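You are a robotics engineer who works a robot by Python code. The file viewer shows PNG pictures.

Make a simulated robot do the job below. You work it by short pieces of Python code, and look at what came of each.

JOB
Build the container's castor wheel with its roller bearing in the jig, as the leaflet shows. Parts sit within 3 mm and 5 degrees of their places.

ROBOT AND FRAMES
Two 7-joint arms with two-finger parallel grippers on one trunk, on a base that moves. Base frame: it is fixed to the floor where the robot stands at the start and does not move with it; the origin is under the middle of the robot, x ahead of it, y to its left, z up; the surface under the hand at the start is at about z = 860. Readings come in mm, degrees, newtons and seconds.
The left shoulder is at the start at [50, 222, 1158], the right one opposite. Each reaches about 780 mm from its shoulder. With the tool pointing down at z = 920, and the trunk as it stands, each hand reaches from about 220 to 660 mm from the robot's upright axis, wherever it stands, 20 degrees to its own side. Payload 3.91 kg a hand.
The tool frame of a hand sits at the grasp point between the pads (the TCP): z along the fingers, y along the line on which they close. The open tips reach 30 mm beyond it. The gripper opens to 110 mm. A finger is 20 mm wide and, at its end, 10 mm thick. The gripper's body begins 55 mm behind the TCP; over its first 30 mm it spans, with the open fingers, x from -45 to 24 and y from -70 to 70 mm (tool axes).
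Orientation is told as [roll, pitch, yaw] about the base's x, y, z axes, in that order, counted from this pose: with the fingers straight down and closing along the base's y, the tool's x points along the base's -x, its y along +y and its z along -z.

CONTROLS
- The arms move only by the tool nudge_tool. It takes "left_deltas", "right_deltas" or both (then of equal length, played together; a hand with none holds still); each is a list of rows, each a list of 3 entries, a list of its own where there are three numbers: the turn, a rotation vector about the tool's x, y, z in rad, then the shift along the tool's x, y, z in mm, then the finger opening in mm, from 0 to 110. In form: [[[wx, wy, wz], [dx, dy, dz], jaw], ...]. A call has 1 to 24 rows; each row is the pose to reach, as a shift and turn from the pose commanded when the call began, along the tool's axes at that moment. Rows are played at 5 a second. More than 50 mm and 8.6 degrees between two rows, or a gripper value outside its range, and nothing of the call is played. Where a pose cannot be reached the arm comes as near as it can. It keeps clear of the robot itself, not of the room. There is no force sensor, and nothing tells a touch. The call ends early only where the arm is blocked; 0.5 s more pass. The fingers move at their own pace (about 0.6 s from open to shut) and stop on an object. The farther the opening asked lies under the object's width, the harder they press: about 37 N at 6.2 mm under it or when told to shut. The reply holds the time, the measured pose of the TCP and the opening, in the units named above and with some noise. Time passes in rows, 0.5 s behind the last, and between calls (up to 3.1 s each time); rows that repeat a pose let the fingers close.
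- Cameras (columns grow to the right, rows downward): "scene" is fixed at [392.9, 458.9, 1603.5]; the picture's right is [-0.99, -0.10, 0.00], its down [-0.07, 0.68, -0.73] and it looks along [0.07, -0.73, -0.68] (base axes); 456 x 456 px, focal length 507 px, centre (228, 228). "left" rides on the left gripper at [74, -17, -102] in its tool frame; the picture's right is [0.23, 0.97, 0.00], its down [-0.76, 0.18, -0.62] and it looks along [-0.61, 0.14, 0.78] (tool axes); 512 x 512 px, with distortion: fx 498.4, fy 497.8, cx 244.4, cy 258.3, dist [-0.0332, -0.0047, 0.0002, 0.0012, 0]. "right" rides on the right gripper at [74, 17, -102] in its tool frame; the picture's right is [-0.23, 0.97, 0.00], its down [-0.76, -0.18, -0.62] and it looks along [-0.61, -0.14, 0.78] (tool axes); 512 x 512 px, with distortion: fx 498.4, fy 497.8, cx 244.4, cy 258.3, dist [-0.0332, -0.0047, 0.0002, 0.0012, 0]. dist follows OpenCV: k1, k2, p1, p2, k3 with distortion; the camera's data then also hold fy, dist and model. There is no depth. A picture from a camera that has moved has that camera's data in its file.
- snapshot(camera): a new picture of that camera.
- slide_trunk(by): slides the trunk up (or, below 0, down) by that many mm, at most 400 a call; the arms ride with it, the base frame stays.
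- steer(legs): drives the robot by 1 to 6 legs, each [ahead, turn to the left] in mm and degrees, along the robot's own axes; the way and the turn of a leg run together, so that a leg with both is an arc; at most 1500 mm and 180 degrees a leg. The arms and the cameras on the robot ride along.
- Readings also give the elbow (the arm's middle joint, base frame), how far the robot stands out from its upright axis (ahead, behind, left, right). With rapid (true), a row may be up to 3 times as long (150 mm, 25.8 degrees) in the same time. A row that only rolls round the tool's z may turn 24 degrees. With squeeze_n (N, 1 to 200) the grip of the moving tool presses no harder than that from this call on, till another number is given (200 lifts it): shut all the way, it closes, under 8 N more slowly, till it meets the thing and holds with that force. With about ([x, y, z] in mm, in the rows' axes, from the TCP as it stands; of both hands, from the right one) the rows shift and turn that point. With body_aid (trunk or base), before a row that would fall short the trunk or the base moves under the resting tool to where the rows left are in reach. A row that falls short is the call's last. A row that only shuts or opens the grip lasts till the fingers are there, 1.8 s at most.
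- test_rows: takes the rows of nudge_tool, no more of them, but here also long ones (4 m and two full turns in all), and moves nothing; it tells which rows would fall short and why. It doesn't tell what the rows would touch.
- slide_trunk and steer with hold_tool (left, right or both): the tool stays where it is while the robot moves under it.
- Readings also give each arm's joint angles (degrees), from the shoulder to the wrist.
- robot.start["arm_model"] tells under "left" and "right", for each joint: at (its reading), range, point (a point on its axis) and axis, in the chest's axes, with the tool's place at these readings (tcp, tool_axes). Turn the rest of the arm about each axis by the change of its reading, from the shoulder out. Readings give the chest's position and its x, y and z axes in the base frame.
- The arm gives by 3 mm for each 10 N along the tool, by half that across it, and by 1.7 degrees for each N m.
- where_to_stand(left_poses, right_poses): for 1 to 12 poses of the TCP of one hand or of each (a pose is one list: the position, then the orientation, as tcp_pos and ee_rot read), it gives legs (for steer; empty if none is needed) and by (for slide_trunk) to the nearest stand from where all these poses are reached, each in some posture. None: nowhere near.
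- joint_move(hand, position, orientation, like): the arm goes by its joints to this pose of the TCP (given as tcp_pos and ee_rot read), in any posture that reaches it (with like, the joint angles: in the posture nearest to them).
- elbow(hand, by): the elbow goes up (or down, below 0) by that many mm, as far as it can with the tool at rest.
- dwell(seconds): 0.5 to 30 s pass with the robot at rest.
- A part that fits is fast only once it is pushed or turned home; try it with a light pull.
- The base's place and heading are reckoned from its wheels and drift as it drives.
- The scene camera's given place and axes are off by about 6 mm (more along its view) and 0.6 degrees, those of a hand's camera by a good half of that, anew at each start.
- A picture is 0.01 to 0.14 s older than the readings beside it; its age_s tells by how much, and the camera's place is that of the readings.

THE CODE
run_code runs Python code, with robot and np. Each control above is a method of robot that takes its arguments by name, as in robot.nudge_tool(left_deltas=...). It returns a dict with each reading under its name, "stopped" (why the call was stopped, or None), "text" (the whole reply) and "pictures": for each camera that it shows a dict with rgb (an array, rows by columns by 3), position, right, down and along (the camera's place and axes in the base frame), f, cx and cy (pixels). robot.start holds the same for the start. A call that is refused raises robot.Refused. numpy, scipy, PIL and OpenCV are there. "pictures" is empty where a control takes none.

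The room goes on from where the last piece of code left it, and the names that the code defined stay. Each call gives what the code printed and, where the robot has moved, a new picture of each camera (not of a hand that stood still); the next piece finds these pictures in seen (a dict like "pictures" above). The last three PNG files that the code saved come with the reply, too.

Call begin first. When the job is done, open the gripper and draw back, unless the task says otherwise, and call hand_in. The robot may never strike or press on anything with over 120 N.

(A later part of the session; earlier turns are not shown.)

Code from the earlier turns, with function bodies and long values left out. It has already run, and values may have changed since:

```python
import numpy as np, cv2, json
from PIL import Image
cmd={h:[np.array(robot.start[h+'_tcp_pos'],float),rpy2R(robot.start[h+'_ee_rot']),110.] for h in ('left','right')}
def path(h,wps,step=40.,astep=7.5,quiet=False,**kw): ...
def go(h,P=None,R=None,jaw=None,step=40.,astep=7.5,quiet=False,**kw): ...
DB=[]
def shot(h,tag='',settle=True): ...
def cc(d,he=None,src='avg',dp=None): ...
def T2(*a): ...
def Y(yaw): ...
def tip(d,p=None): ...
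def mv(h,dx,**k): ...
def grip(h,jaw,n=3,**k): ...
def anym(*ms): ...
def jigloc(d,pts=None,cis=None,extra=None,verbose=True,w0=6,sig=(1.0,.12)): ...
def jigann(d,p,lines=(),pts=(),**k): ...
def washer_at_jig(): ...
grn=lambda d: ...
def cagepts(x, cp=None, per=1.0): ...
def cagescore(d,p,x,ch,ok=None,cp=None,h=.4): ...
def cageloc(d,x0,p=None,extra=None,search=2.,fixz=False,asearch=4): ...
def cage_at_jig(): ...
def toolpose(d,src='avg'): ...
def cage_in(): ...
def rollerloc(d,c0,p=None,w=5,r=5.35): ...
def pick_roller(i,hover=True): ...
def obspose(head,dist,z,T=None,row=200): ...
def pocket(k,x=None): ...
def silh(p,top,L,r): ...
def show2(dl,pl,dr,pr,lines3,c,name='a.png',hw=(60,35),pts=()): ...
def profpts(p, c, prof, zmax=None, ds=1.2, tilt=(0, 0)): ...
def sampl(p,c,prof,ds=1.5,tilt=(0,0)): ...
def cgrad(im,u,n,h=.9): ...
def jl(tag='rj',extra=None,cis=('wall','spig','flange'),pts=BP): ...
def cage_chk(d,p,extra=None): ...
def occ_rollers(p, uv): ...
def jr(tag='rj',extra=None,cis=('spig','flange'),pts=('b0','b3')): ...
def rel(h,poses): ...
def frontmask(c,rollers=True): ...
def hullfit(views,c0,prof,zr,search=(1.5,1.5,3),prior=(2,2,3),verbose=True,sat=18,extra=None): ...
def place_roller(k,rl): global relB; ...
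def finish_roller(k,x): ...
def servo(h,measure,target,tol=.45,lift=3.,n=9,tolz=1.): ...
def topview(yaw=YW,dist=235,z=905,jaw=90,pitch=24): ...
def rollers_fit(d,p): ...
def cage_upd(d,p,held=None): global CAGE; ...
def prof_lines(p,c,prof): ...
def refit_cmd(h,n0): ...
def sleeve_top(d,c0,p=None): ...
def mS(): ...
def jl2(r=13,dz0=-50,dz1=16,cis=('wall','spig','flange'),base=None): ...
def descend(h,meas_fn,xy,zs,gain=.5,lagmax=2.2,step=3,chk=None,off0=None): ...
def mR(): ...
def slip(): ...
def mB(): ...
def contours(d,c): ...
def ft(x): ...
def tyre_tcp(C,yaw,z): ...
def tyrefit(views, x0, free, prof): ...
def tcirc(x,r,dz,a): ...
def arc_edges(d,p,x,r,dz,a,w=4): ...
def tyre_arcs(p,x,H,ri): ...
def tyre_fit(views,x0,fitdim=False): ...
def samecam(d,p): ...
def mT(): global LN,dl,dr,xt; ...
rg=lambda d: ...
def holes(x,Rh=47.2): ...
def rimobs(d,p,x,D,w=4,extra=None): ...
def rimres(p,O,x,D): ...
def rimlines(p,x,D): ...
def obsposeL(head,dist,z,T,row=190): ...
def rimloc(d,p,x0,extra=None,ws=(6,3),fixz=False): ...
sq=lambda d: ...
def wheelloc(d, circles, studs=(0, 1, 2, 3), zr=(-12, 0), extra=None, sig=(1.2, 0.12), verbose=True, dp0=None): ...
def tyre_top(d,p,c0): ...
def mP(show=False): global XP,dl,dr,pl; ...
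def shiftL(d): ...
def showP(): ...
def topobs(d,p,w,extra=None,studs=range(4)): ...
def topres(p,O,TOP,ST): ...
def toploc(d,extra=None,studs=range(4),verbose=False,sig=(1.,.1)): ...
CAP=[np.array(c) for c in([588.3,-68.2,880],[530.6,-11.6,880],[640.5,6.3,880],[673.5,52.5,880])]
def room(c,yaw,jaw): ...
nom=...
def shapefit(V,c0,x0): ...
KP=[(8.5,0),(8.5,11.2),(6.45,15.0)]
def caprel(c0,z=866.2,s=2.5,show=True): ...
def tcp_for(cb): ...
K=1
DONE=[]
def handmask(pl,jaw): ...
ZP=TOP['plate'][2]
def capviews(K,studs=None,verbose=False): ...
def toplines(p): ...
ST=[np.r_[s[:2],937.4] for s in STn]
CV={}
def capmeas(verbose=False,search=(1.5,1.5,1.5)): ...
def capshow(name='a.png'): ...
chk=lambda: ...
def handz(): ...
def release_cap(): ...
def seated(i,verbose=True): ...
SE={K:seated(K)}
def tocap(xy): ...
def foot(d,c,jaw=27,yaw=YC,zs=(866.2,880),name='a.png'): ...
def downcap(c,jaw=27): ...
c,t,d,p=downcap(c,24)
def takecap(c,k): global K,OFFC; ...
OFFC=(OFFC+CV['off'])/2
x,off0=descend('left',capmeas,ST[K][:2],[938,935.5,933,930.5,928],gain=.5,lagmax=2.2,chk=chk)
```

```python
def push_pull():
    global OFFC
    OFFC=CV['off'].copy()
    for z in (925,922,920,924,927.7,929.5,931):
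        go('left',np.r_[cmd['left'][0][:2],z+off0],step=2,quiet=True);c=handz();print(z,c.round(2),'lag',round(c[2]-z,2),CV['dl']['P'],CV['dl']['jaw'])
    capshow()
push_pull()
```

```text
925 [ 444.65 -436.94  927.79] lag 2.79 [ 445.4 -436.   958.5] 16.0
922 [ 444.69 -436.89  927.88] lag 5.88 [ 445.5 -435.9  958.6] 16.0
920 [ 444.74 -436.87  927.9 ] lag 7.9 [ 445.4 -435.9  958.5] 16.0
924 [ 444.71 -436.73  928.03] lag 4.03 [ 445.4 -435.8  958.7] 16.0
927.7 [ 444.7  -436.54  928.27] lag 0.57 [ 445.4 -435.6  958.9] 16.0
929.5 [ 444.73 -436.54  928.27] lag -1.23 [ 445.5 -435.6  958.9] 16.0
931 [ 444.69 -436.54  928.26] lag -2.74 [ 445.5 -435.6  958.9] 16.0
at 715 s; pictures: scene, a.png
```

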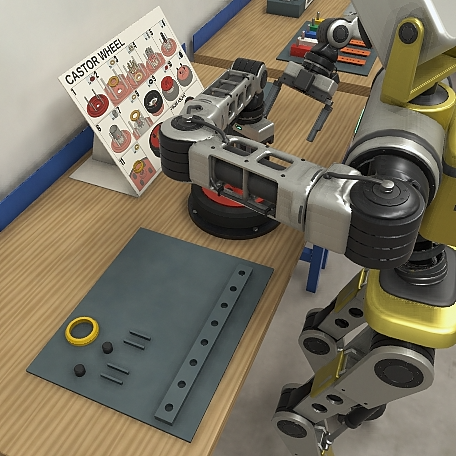

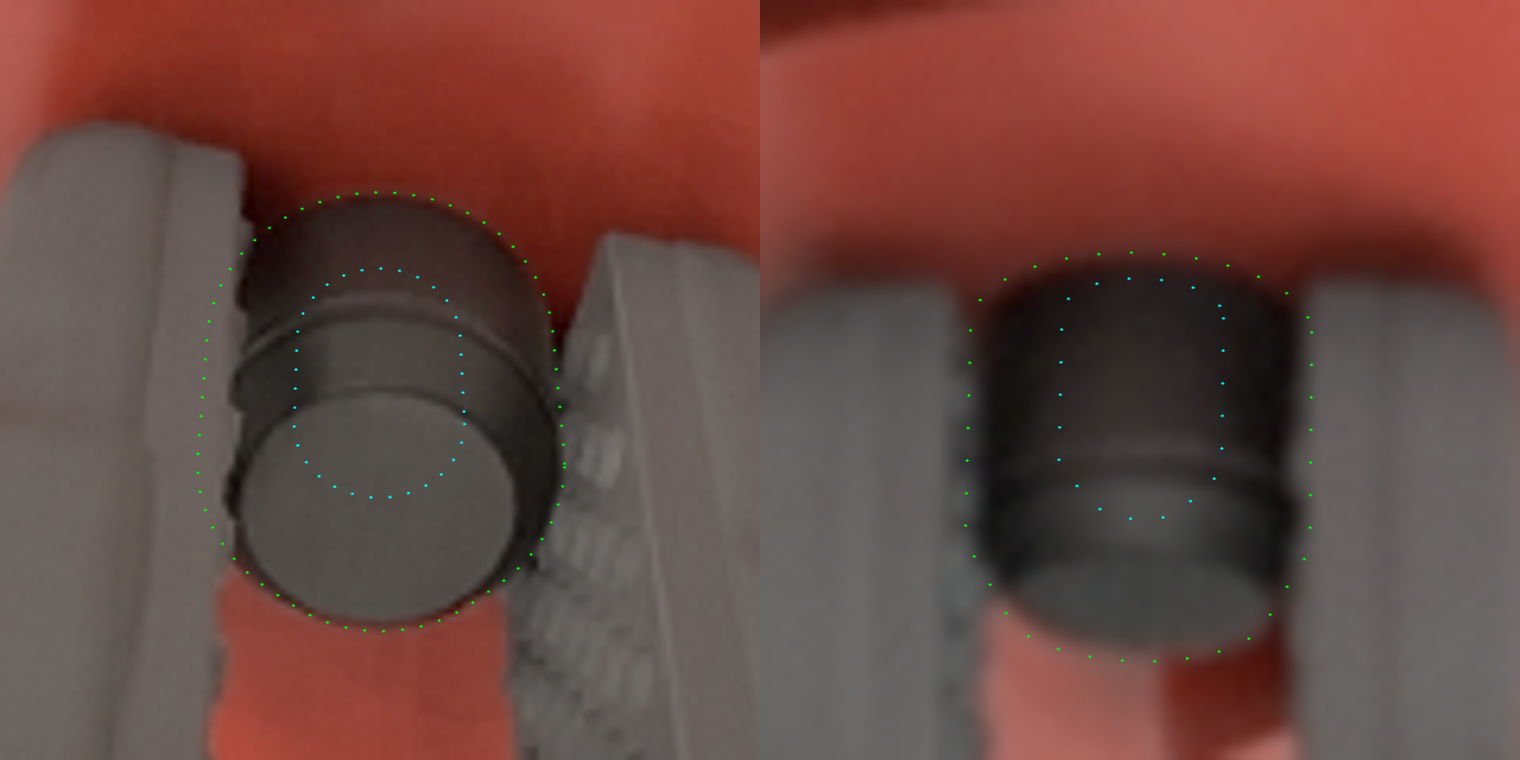

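```python
def slide_test():
    xy=cmd['left'][0][:2]
    path('left',[(np.r_[xy,921+off0],None,None,3),(np.r_[xy,921+off0],None),(np.r_[xy,927.7+off0],None,None,3)],quiet=True)
    grip('left',23,n=4);grip('left',0,n=8,squeeze_n=4)
    a=handz();go('left',np.r_[xy,934.5+off0],step=1.5,quiet=True);b=handz()
    print('hand rose',(b-a).round(2),'jaw',CV['dl']['jaw'])
    c=np.r_[ST[K][:2],ZP+.4]
    show2(CV['dl'],CV['pl'],CV['dr'],CV['pr'],[lambda p:sampl(p,c,KP,3)[0]],c+[0,0,7],hw=(60,35),name='b.png')
slide_test()
```

```text
jaw 22.9 t 718.3
jaw 16.5 t 720.7
hand rose [0.14 0.05 6.13] jaw 16.5
at 723 s; pictures: scene, left, b.png
```

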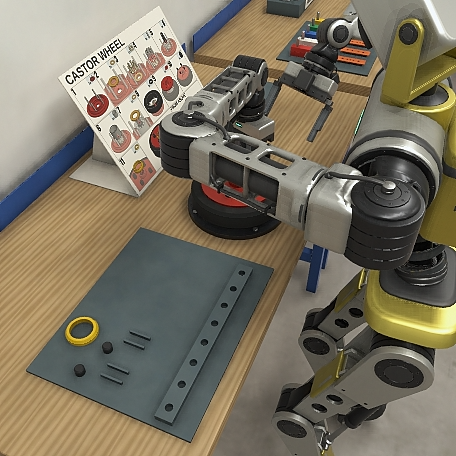

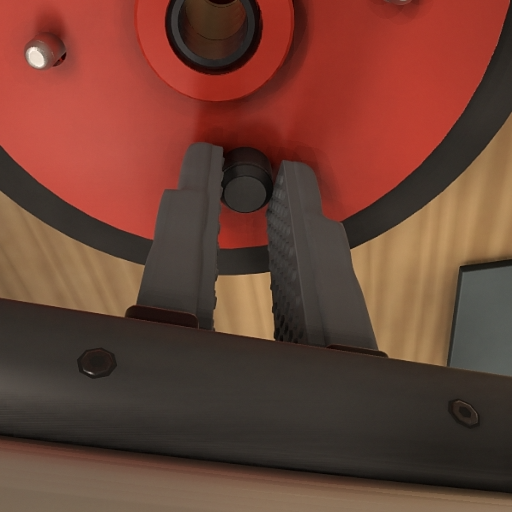

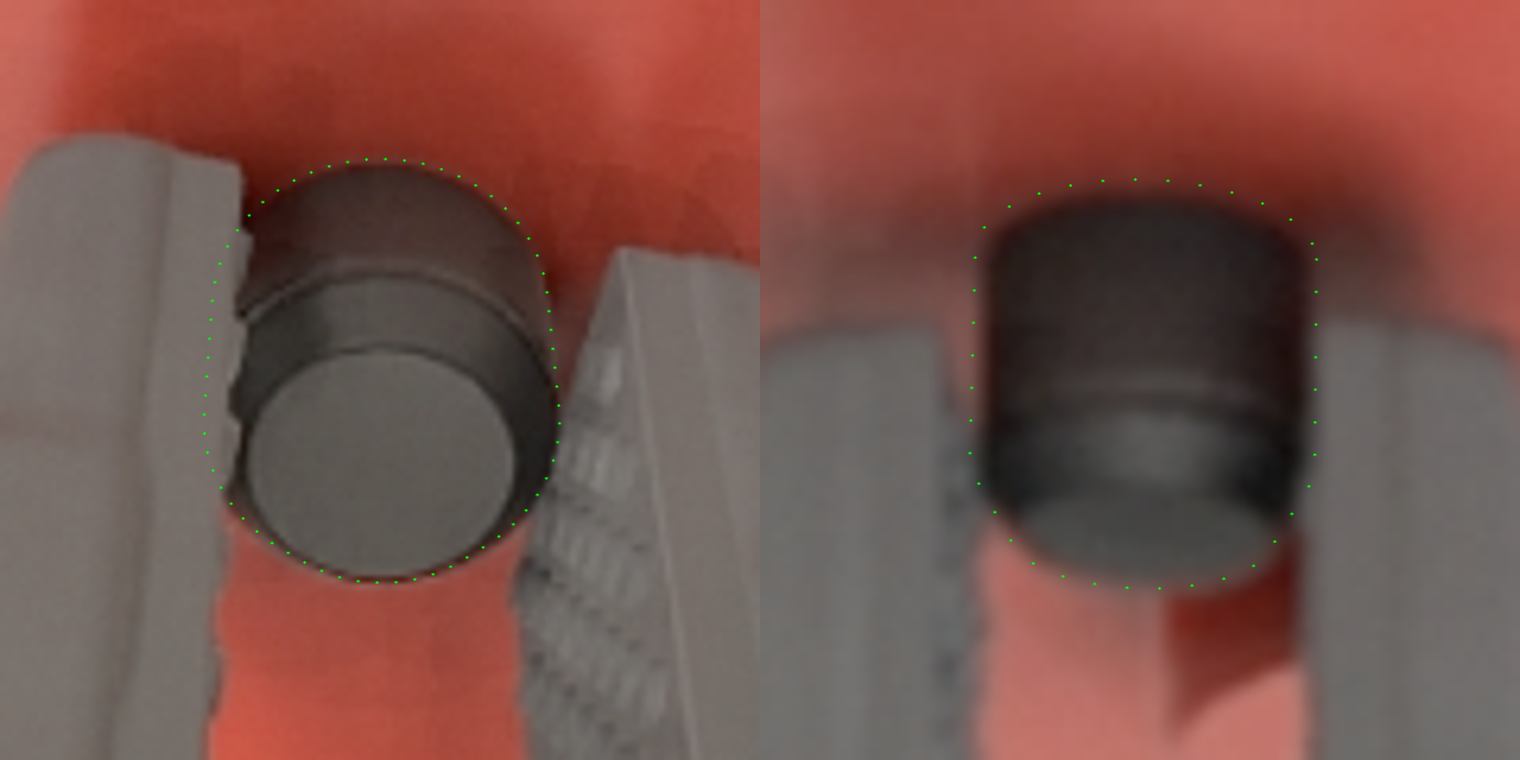

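```python
grip('left',23,n=6,squeeze_n=30);mv('left',[0,0,22],step=6,quiet=True)
DONE.append(K);SE[K]=seated(K)
Image.open('a.png').save('b.png')
c=tocap(np.array(CAP[2][:2]));foot(DB[-1],c,24)
```

```text
jaw 23.7 t 724.6
  hull [ 444.59 -436.48  928.2 ] moved [-0.03  0.06  0.23] [0.97 0.96] [118, 80]
cap 3 rel. to stud and plate [-0.03  0.06  0.73]
left pos [640.3   6.  922.5] rot [   0.    0. -130.] jaw 26.5 | err [-0.2 -0.3 -2.5] [0. 0. 0.] t 730.7
  hull [641.15   6.92 866.2 ] moved [0.65 0.62 0.  ] [0.92] [119]
  tip [640.38   5.89 893.98] cap-tip (tool) [ 1.29 -0.11 27.78] jaw 26.5
at 731 s; pictures: scene, left, b.png, a.png
```

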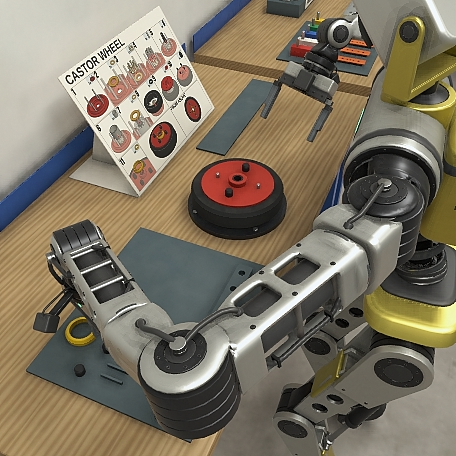

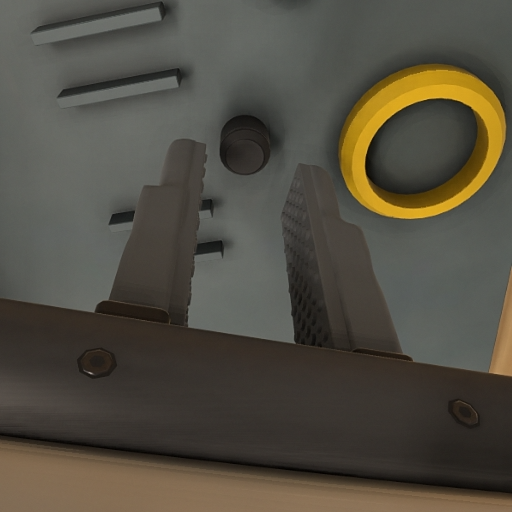

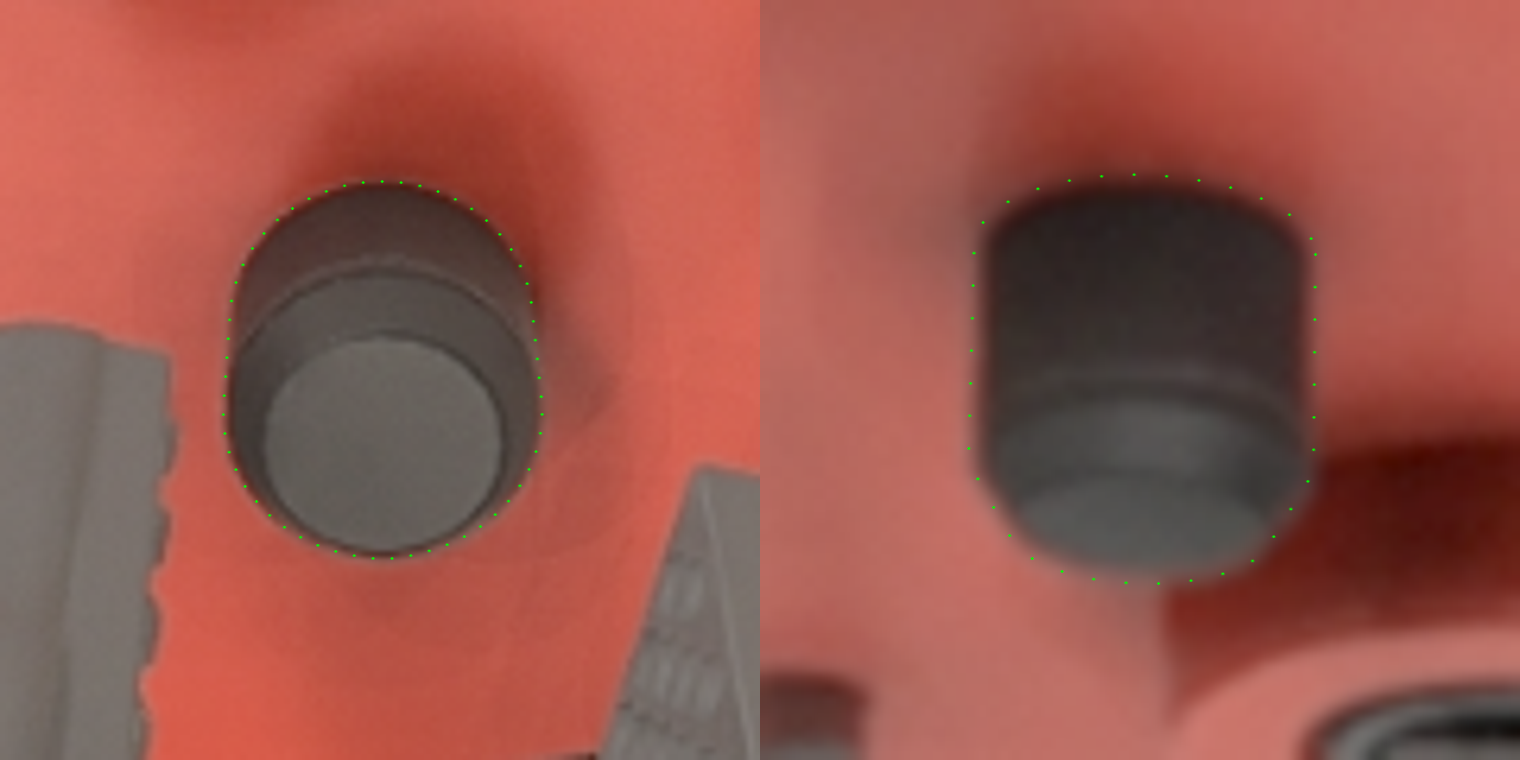

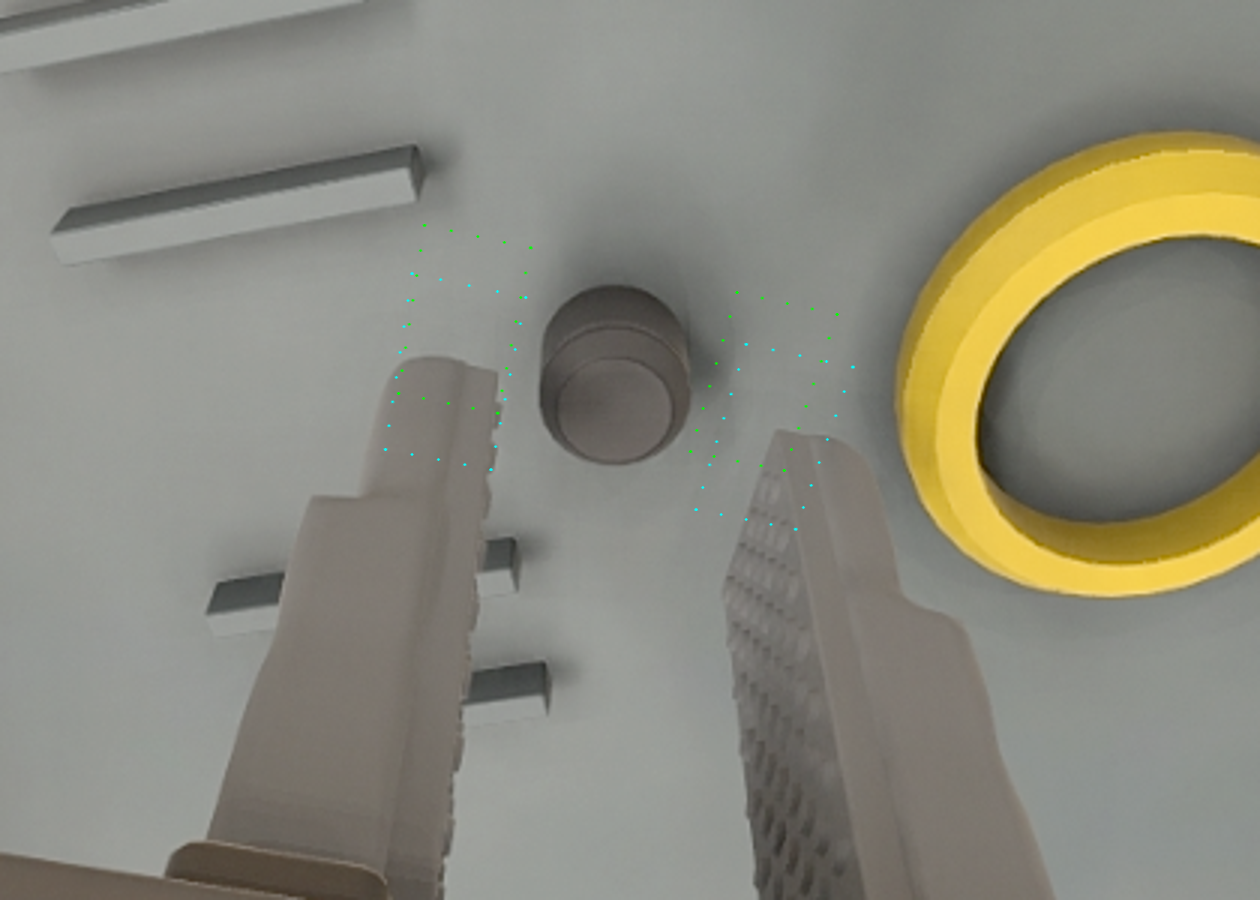

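```python
c,t,d,p=downcap(c,23.5)
```

```text
hull [640.94   6.17 866.2 ] moved [-0.21 -0.75  0.  ] [0.84] [126]
  tip [641.65   6.75 881.69] cap-tip (tool) [-0.9  -0.19 15.49] jaw 23.5
  hull [641.29   6.09 866.2 ] moved [ 0.34 -0.08  0.  ] [0.76] [121]
  tip [641.13   6.41 868.41] cap-tip (tool) [-0.14  0.32  2.21] jaw 23.5
at 734 s; pictures: scene, left, a.png
```

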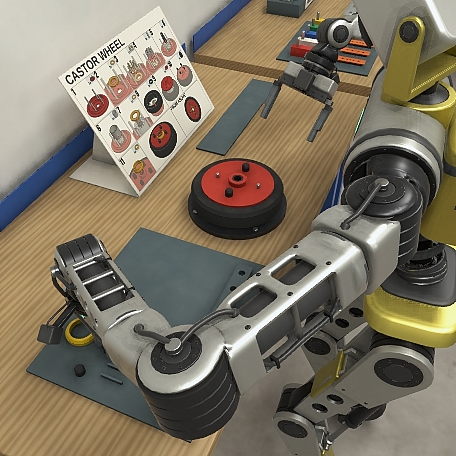

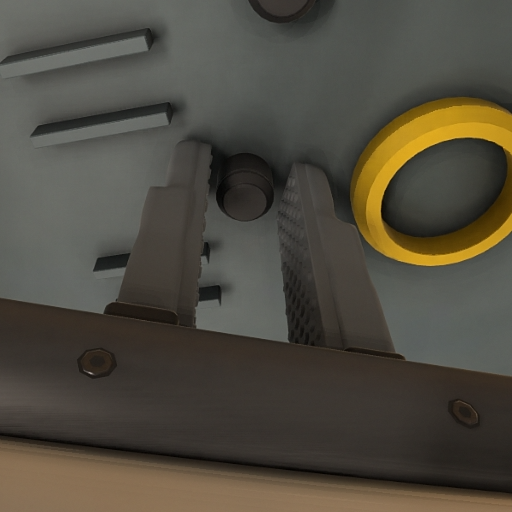

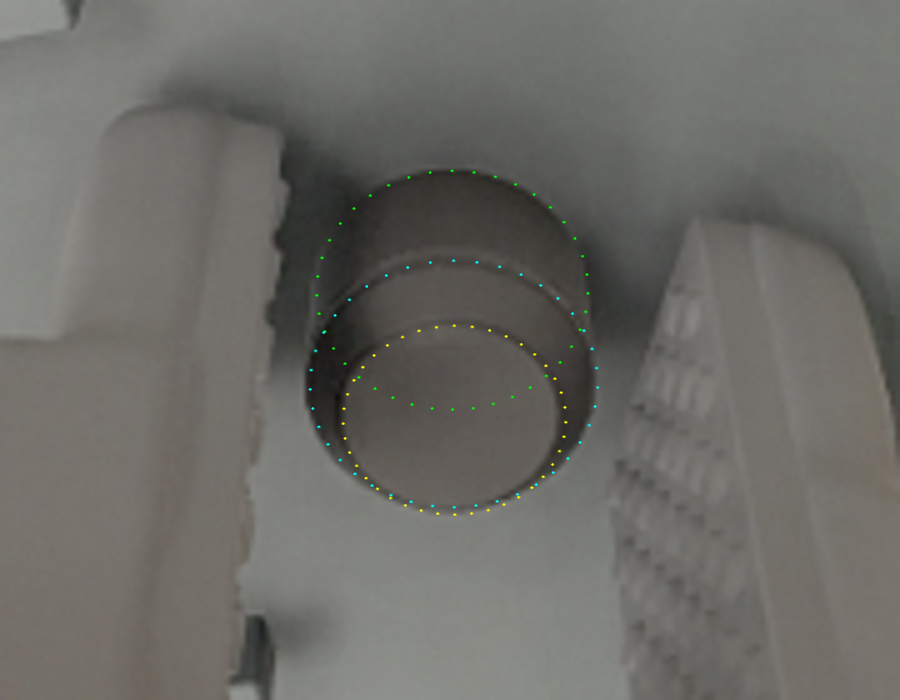

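```python
mv('left',[0,0,1.3],quiet=True)
takecap(c,2)
```

```text
jaw 15.4 t 736.4
  hull [641.38   6.17 866.2 ] moved [0.1  0.08 0.  ] [0.91] [45]
  tip [641.15   6.46 869.42] cap-tip (tool) [-0.08  0.37  3.22] jaw 15.4
  hull [641.03   6.03 895.98] moved [-0.12  0.04 -0.  ] [1.] [45]
[-0.08  0.37  3.22] [-0.12  0.25  3.22] 15.4
left pos [ 503.7 -405.2  981.4] rot [   0.1    0.  -130. ] jaw 15.4 | err [ 0.33  0.23 -1.22] [-0.06 -0.08  0.  ] t 742.5
  top dp [-0.58 -0.74  0.26 -0.11  0.01  0.01] {'plate': 25, 'bore': 37} 0.29
  top dp [ 0.9   2.39 -0.04  0.01 -0.06 -0.02] {'plate': 114, 'bore': 40, 0: 20, 2: 16} 0.59
  hull [ 503.33 -406.33  950.01] moved [0.31 0.28 0.82] [1.   0.95] [44, 65]
[0.29 0.31 2.41] [-0.16 -0.65 12.61]
at 743 s; pictures: scene, left, a.png
```

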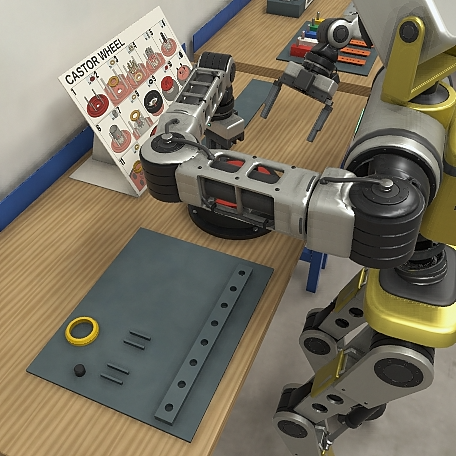

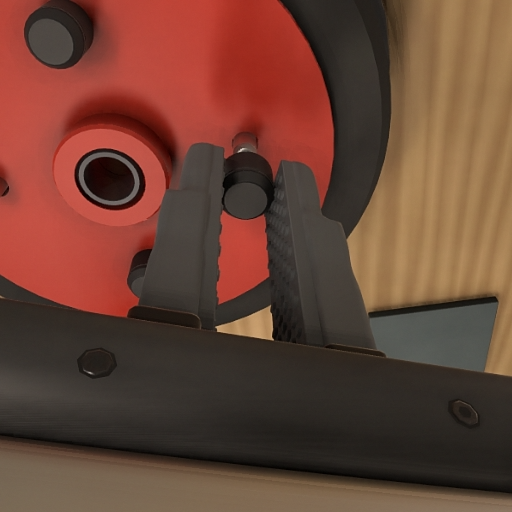

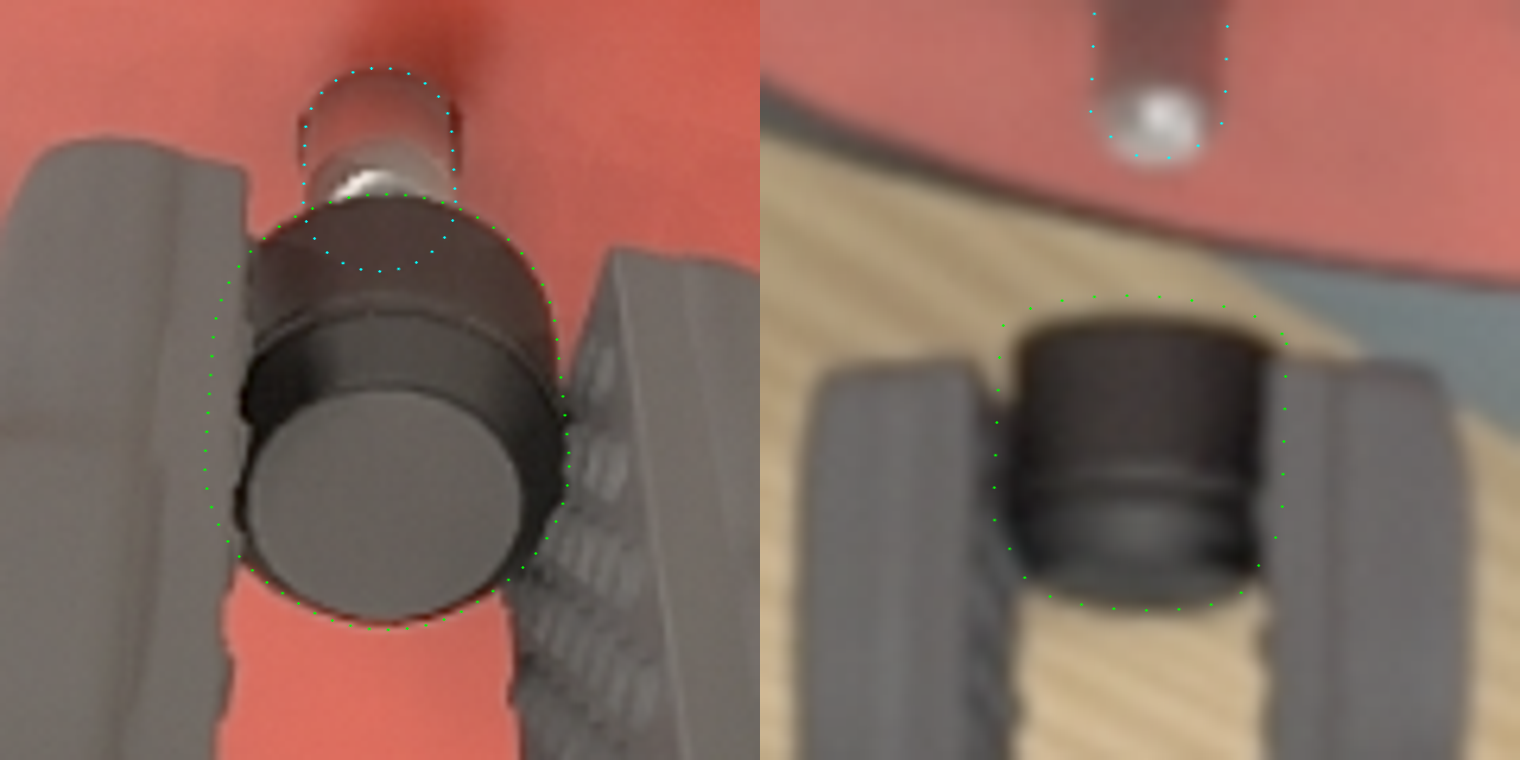

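```python
x=servo('left',capmeas,np.r_[ST[K][:2],ST[K][2]+3],tol=.35,tolz=1.,n=7);capshow();print(CV['off'])
```

```text
err [-0.03  0.58 -9.86]
   err [-0.69  0.78 -0.72]
   err [-0.52  0.33 -0.17]
   err [0.38 0.43 0.08]
   err [ 0.19 -0.44  0.65]
   err [-0.61 -0.44 -0.03]
   err [-0.75 -0.55 -0.48]
   err [ 0.27 -0.41  0.22]
[0.44 0.21 2.13]
at 752 s; pictures: scene, left, a.png
```

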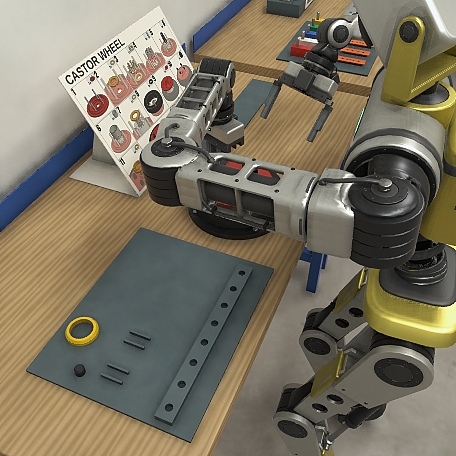

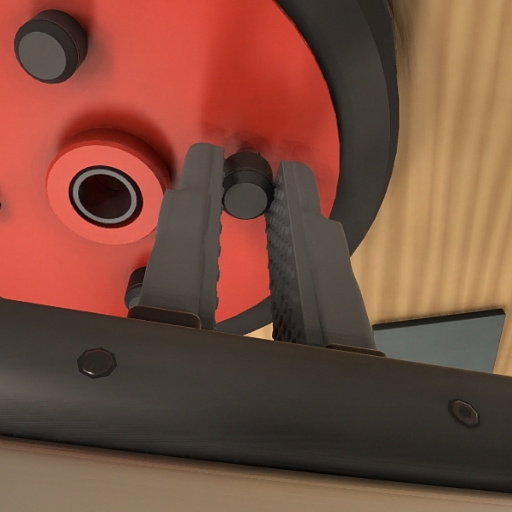

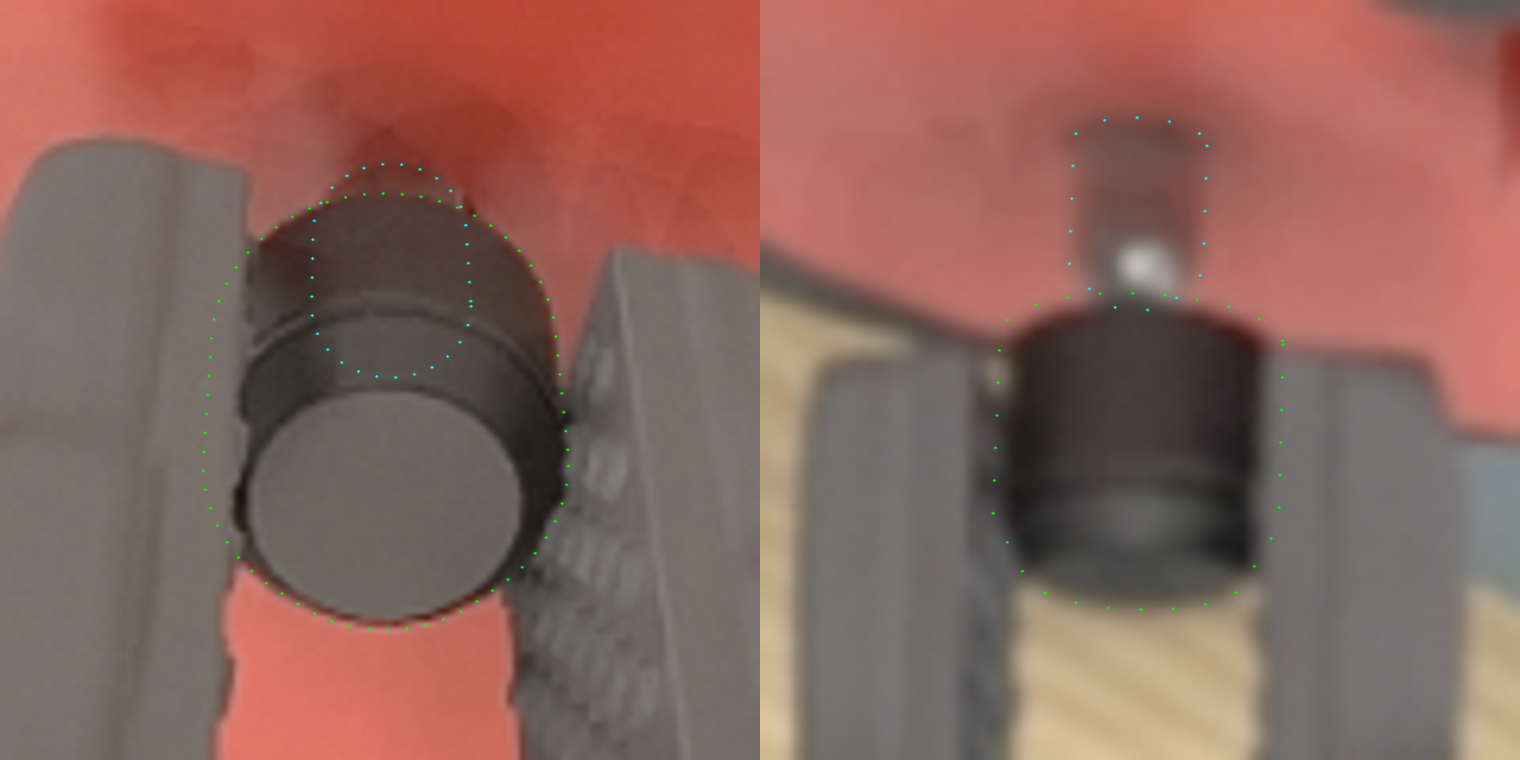

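```python
OFFC=(OFFC+CV['off'])/2
x,off0=descend('left',capmeas,ST[K][:2],[938,935.5,933,930.5,928],gain=.5,lagmax=2.2,chk=chk);capshow()
```

```text
z 938 at 938.48 lag 0.48 xy [ 0.01 -0.54] (array([0.62, 0.35, 1.8 ]), 15.4, array([   0.2 ,   -0.04, -130.02]))
  z 935.5 at 935.28 lag -0.22 xy [-0.04 -0.6 ] (array([0.51, 0.34, 2.02]), 15.4, array([   0.18,   -0.03, -129.99]))
  z 933 at 934.31 lag 1.31 xy [-0.1   0.33] (array([0.54, 0.35, 1.99]), 15.4, array([   0.26,   -0.06, -129.96]))
  z 930.5 at 931.34 lag 0.84 xy [0.06 0.14] (array([0.63, 0.36, 1.87]), 15.4, array([   0.2 ,   -0.  , -129.97]))
  z 928 at 928.22 lag 0.22 xy [-0.4  -0.19] (array([0.62, 0.42, 1.84]), 15.4, array([   0.22,    0.05, -129.98]))
at 758 s; pictures: scene, left, a.png
```

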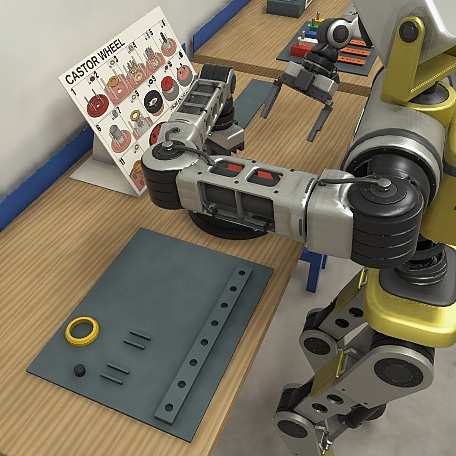

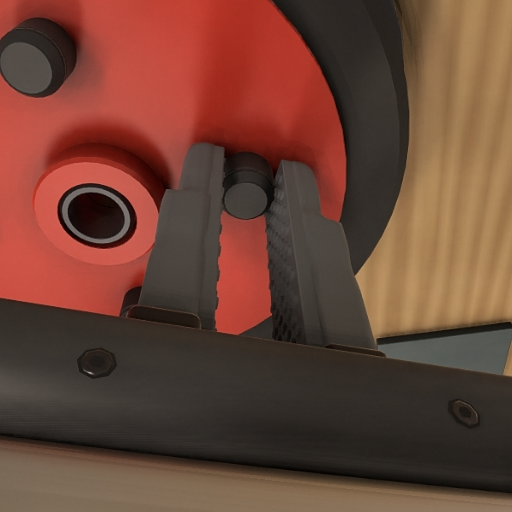

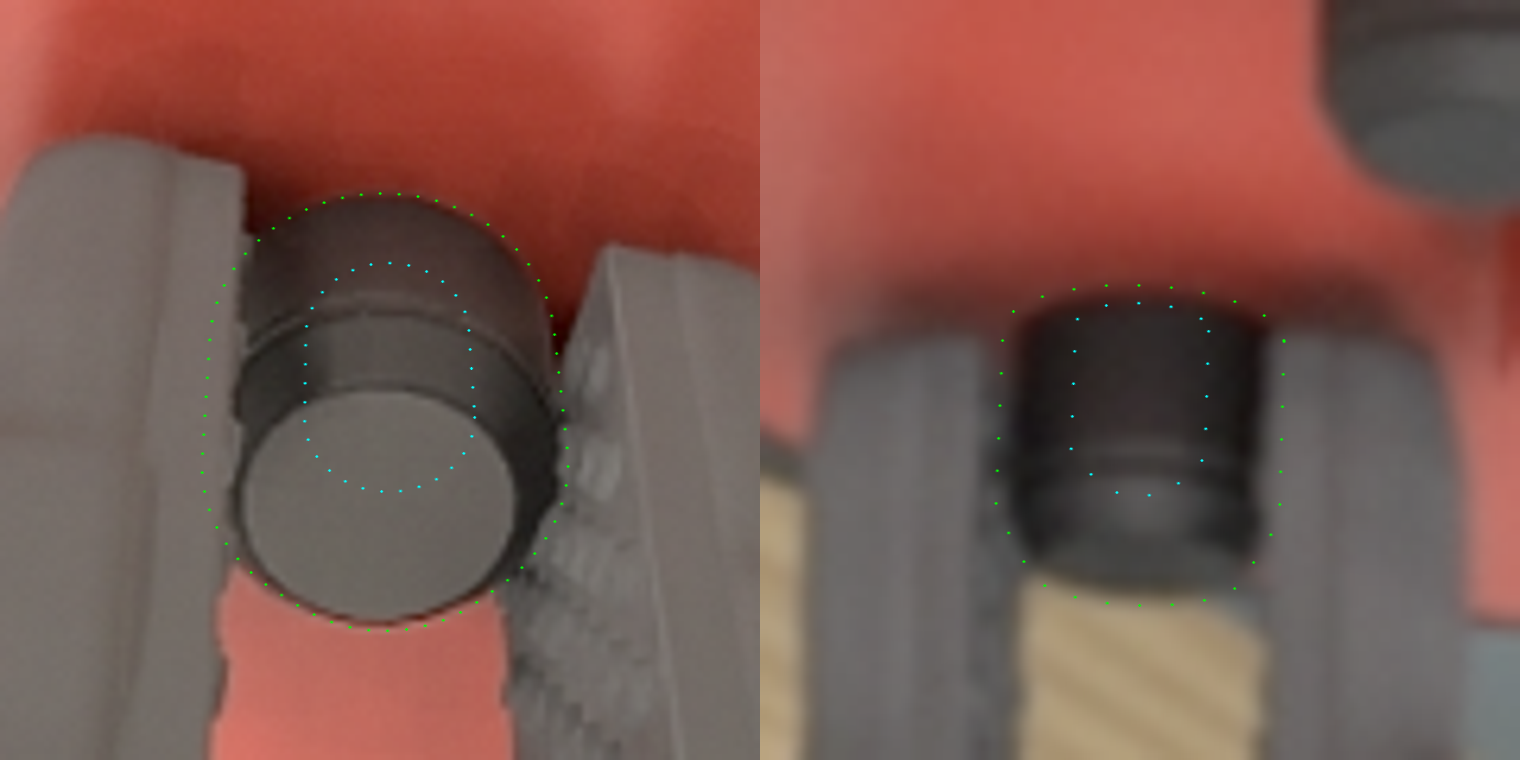

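```python
push_pull()
def slide_test(op=21):
    xy=cmd['left'][0][:2]
    path('left',[(np.r_[xy,921+off0],None,None,3),(np.r_[xy,921+off0],None),(np.r_[xy,927.7+off0],None,None,3)],quiet=True)
    grip('left',op,n=4);grip('left',0,n=8,squeeze_n=4)
    a=handz();go('left',np.r_[xy,933.7+off0],step=1.5,quiet=True);b=handz()
    print('hand rose',(b-a).round(2),'jaw',CV['dl']['jaw'])
    c=np.r_[ST[K][:2],ZP+.4]
    show2(CV['dl'],CV['pl'],CV['dr'],CV['pr'],[lambda p:sampl(p,c,KP,3)[0]],c+[0,0,7],hw=(60,35),name='b.png')
slide_test()
```

```text
925 [ 503.28 -405.93  927.57] lag 2.57 [ 503.5 -404.7  959.2] 15.4
922 [ 503.53 -406.14  927.95] lag 5.95 [ 503.7 -404.7  959.6] 15.4
920 [ 503.8  -405.34  924.01] lag 4.01 [ 503.7 -404.7  959.5] 15.4
924 [ 503.57 -406.11  927.91] lag 3.91 [ 503.7 -404.8  959.5] 15.4
927.7 [ 503.56 -406.13  927.94] lag 0.24 [ 503.7 -404.8  959.5] 15.4
929.5 [ 503.55 -406.12  927.95] lag -1.55 [ 503.7 -404.7  959.5] 15.4
931 [ 503.6  -406.05  927.98] lag -3.02 [ 503.7 -404.7  959.5] 15.4
jaw 20.8 t 767.8
jaw 16.6 t 770.0
hand rose [-0.31 -0.41  4.82] jaw 16.3
at 772 s; pictures: scene, left, a.png, b.png
```

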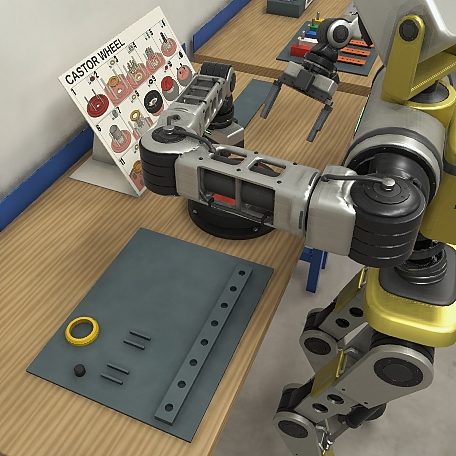

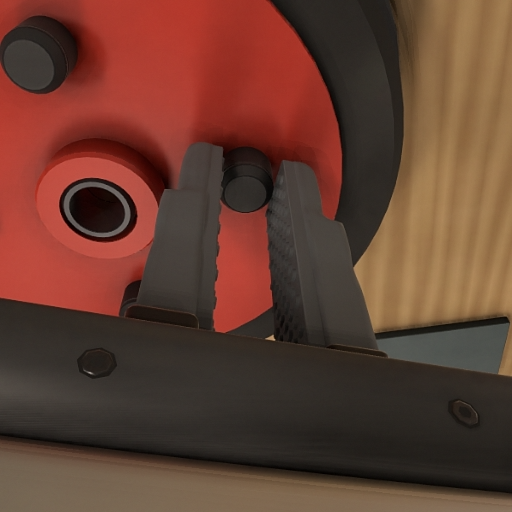

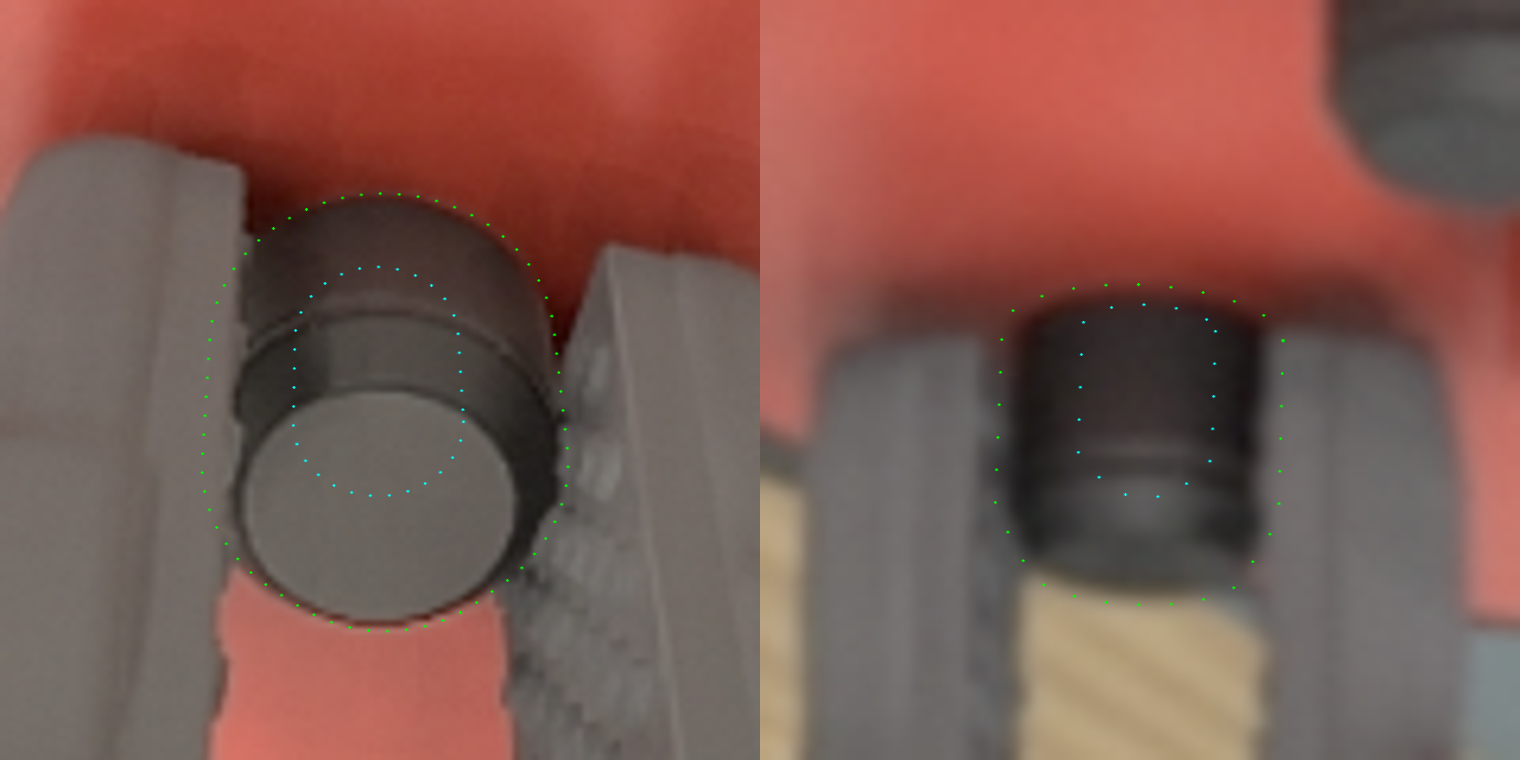

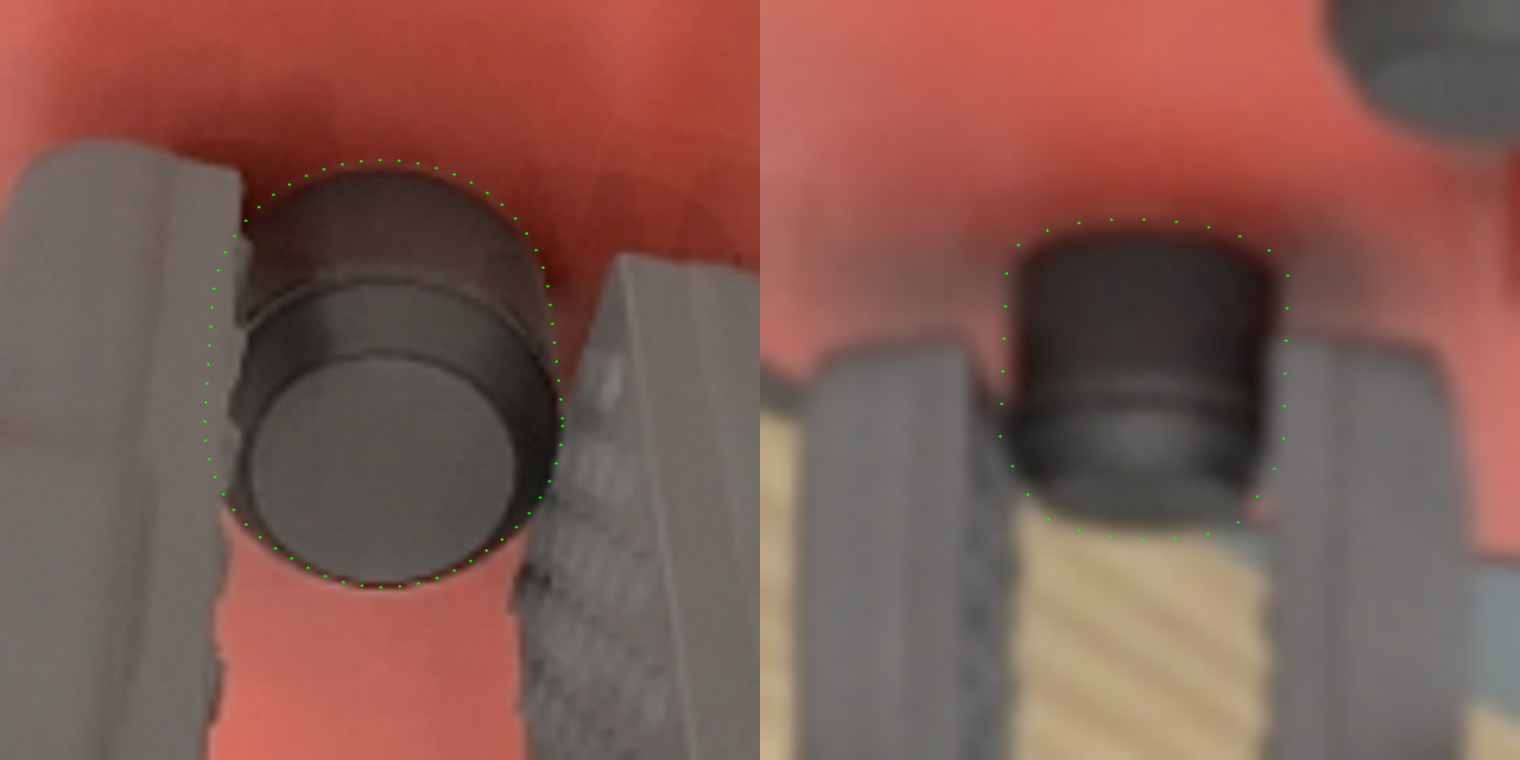

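```python
grip('left',21,n=6,squeeze_n=30);mv('left',[0,0,23],step=6,quiet=True)
DONE.append(K);SE[K]=seated(K)
Image.open('a.png').save('b.png')
c=tocap(np.array(CAP[3][:2]));foot(DB[-1],c,24)
```

```text
jaw 21.6 t 773.8
  hull [ 503.5  -405.71  928.5 ] moved [ 0.02 -0.02  0.53] [0.97 0.99] [102, 64]
cap 2 rel. to stud and plate [ 0.02 -0.02  1.03]
left pos [675.1  52.7 923.2] rot [   0.2    0.2 -130. ] jaw 27.5 | err [ 1.6  0.2 -1.8] [ 0.02 -0.28 -0.  ] t 779.9
  hull [673.78  52.68 866.2 ] moved [ 0.28  0.18 -0.  ] [0.93] [119]
  tip [674.54  52.41 894.02] cap-tip (tool) [-0.34 -0.8  27.82] jaw 27.5
at 780 s; pictures: scene, left, b.png, a.png
```

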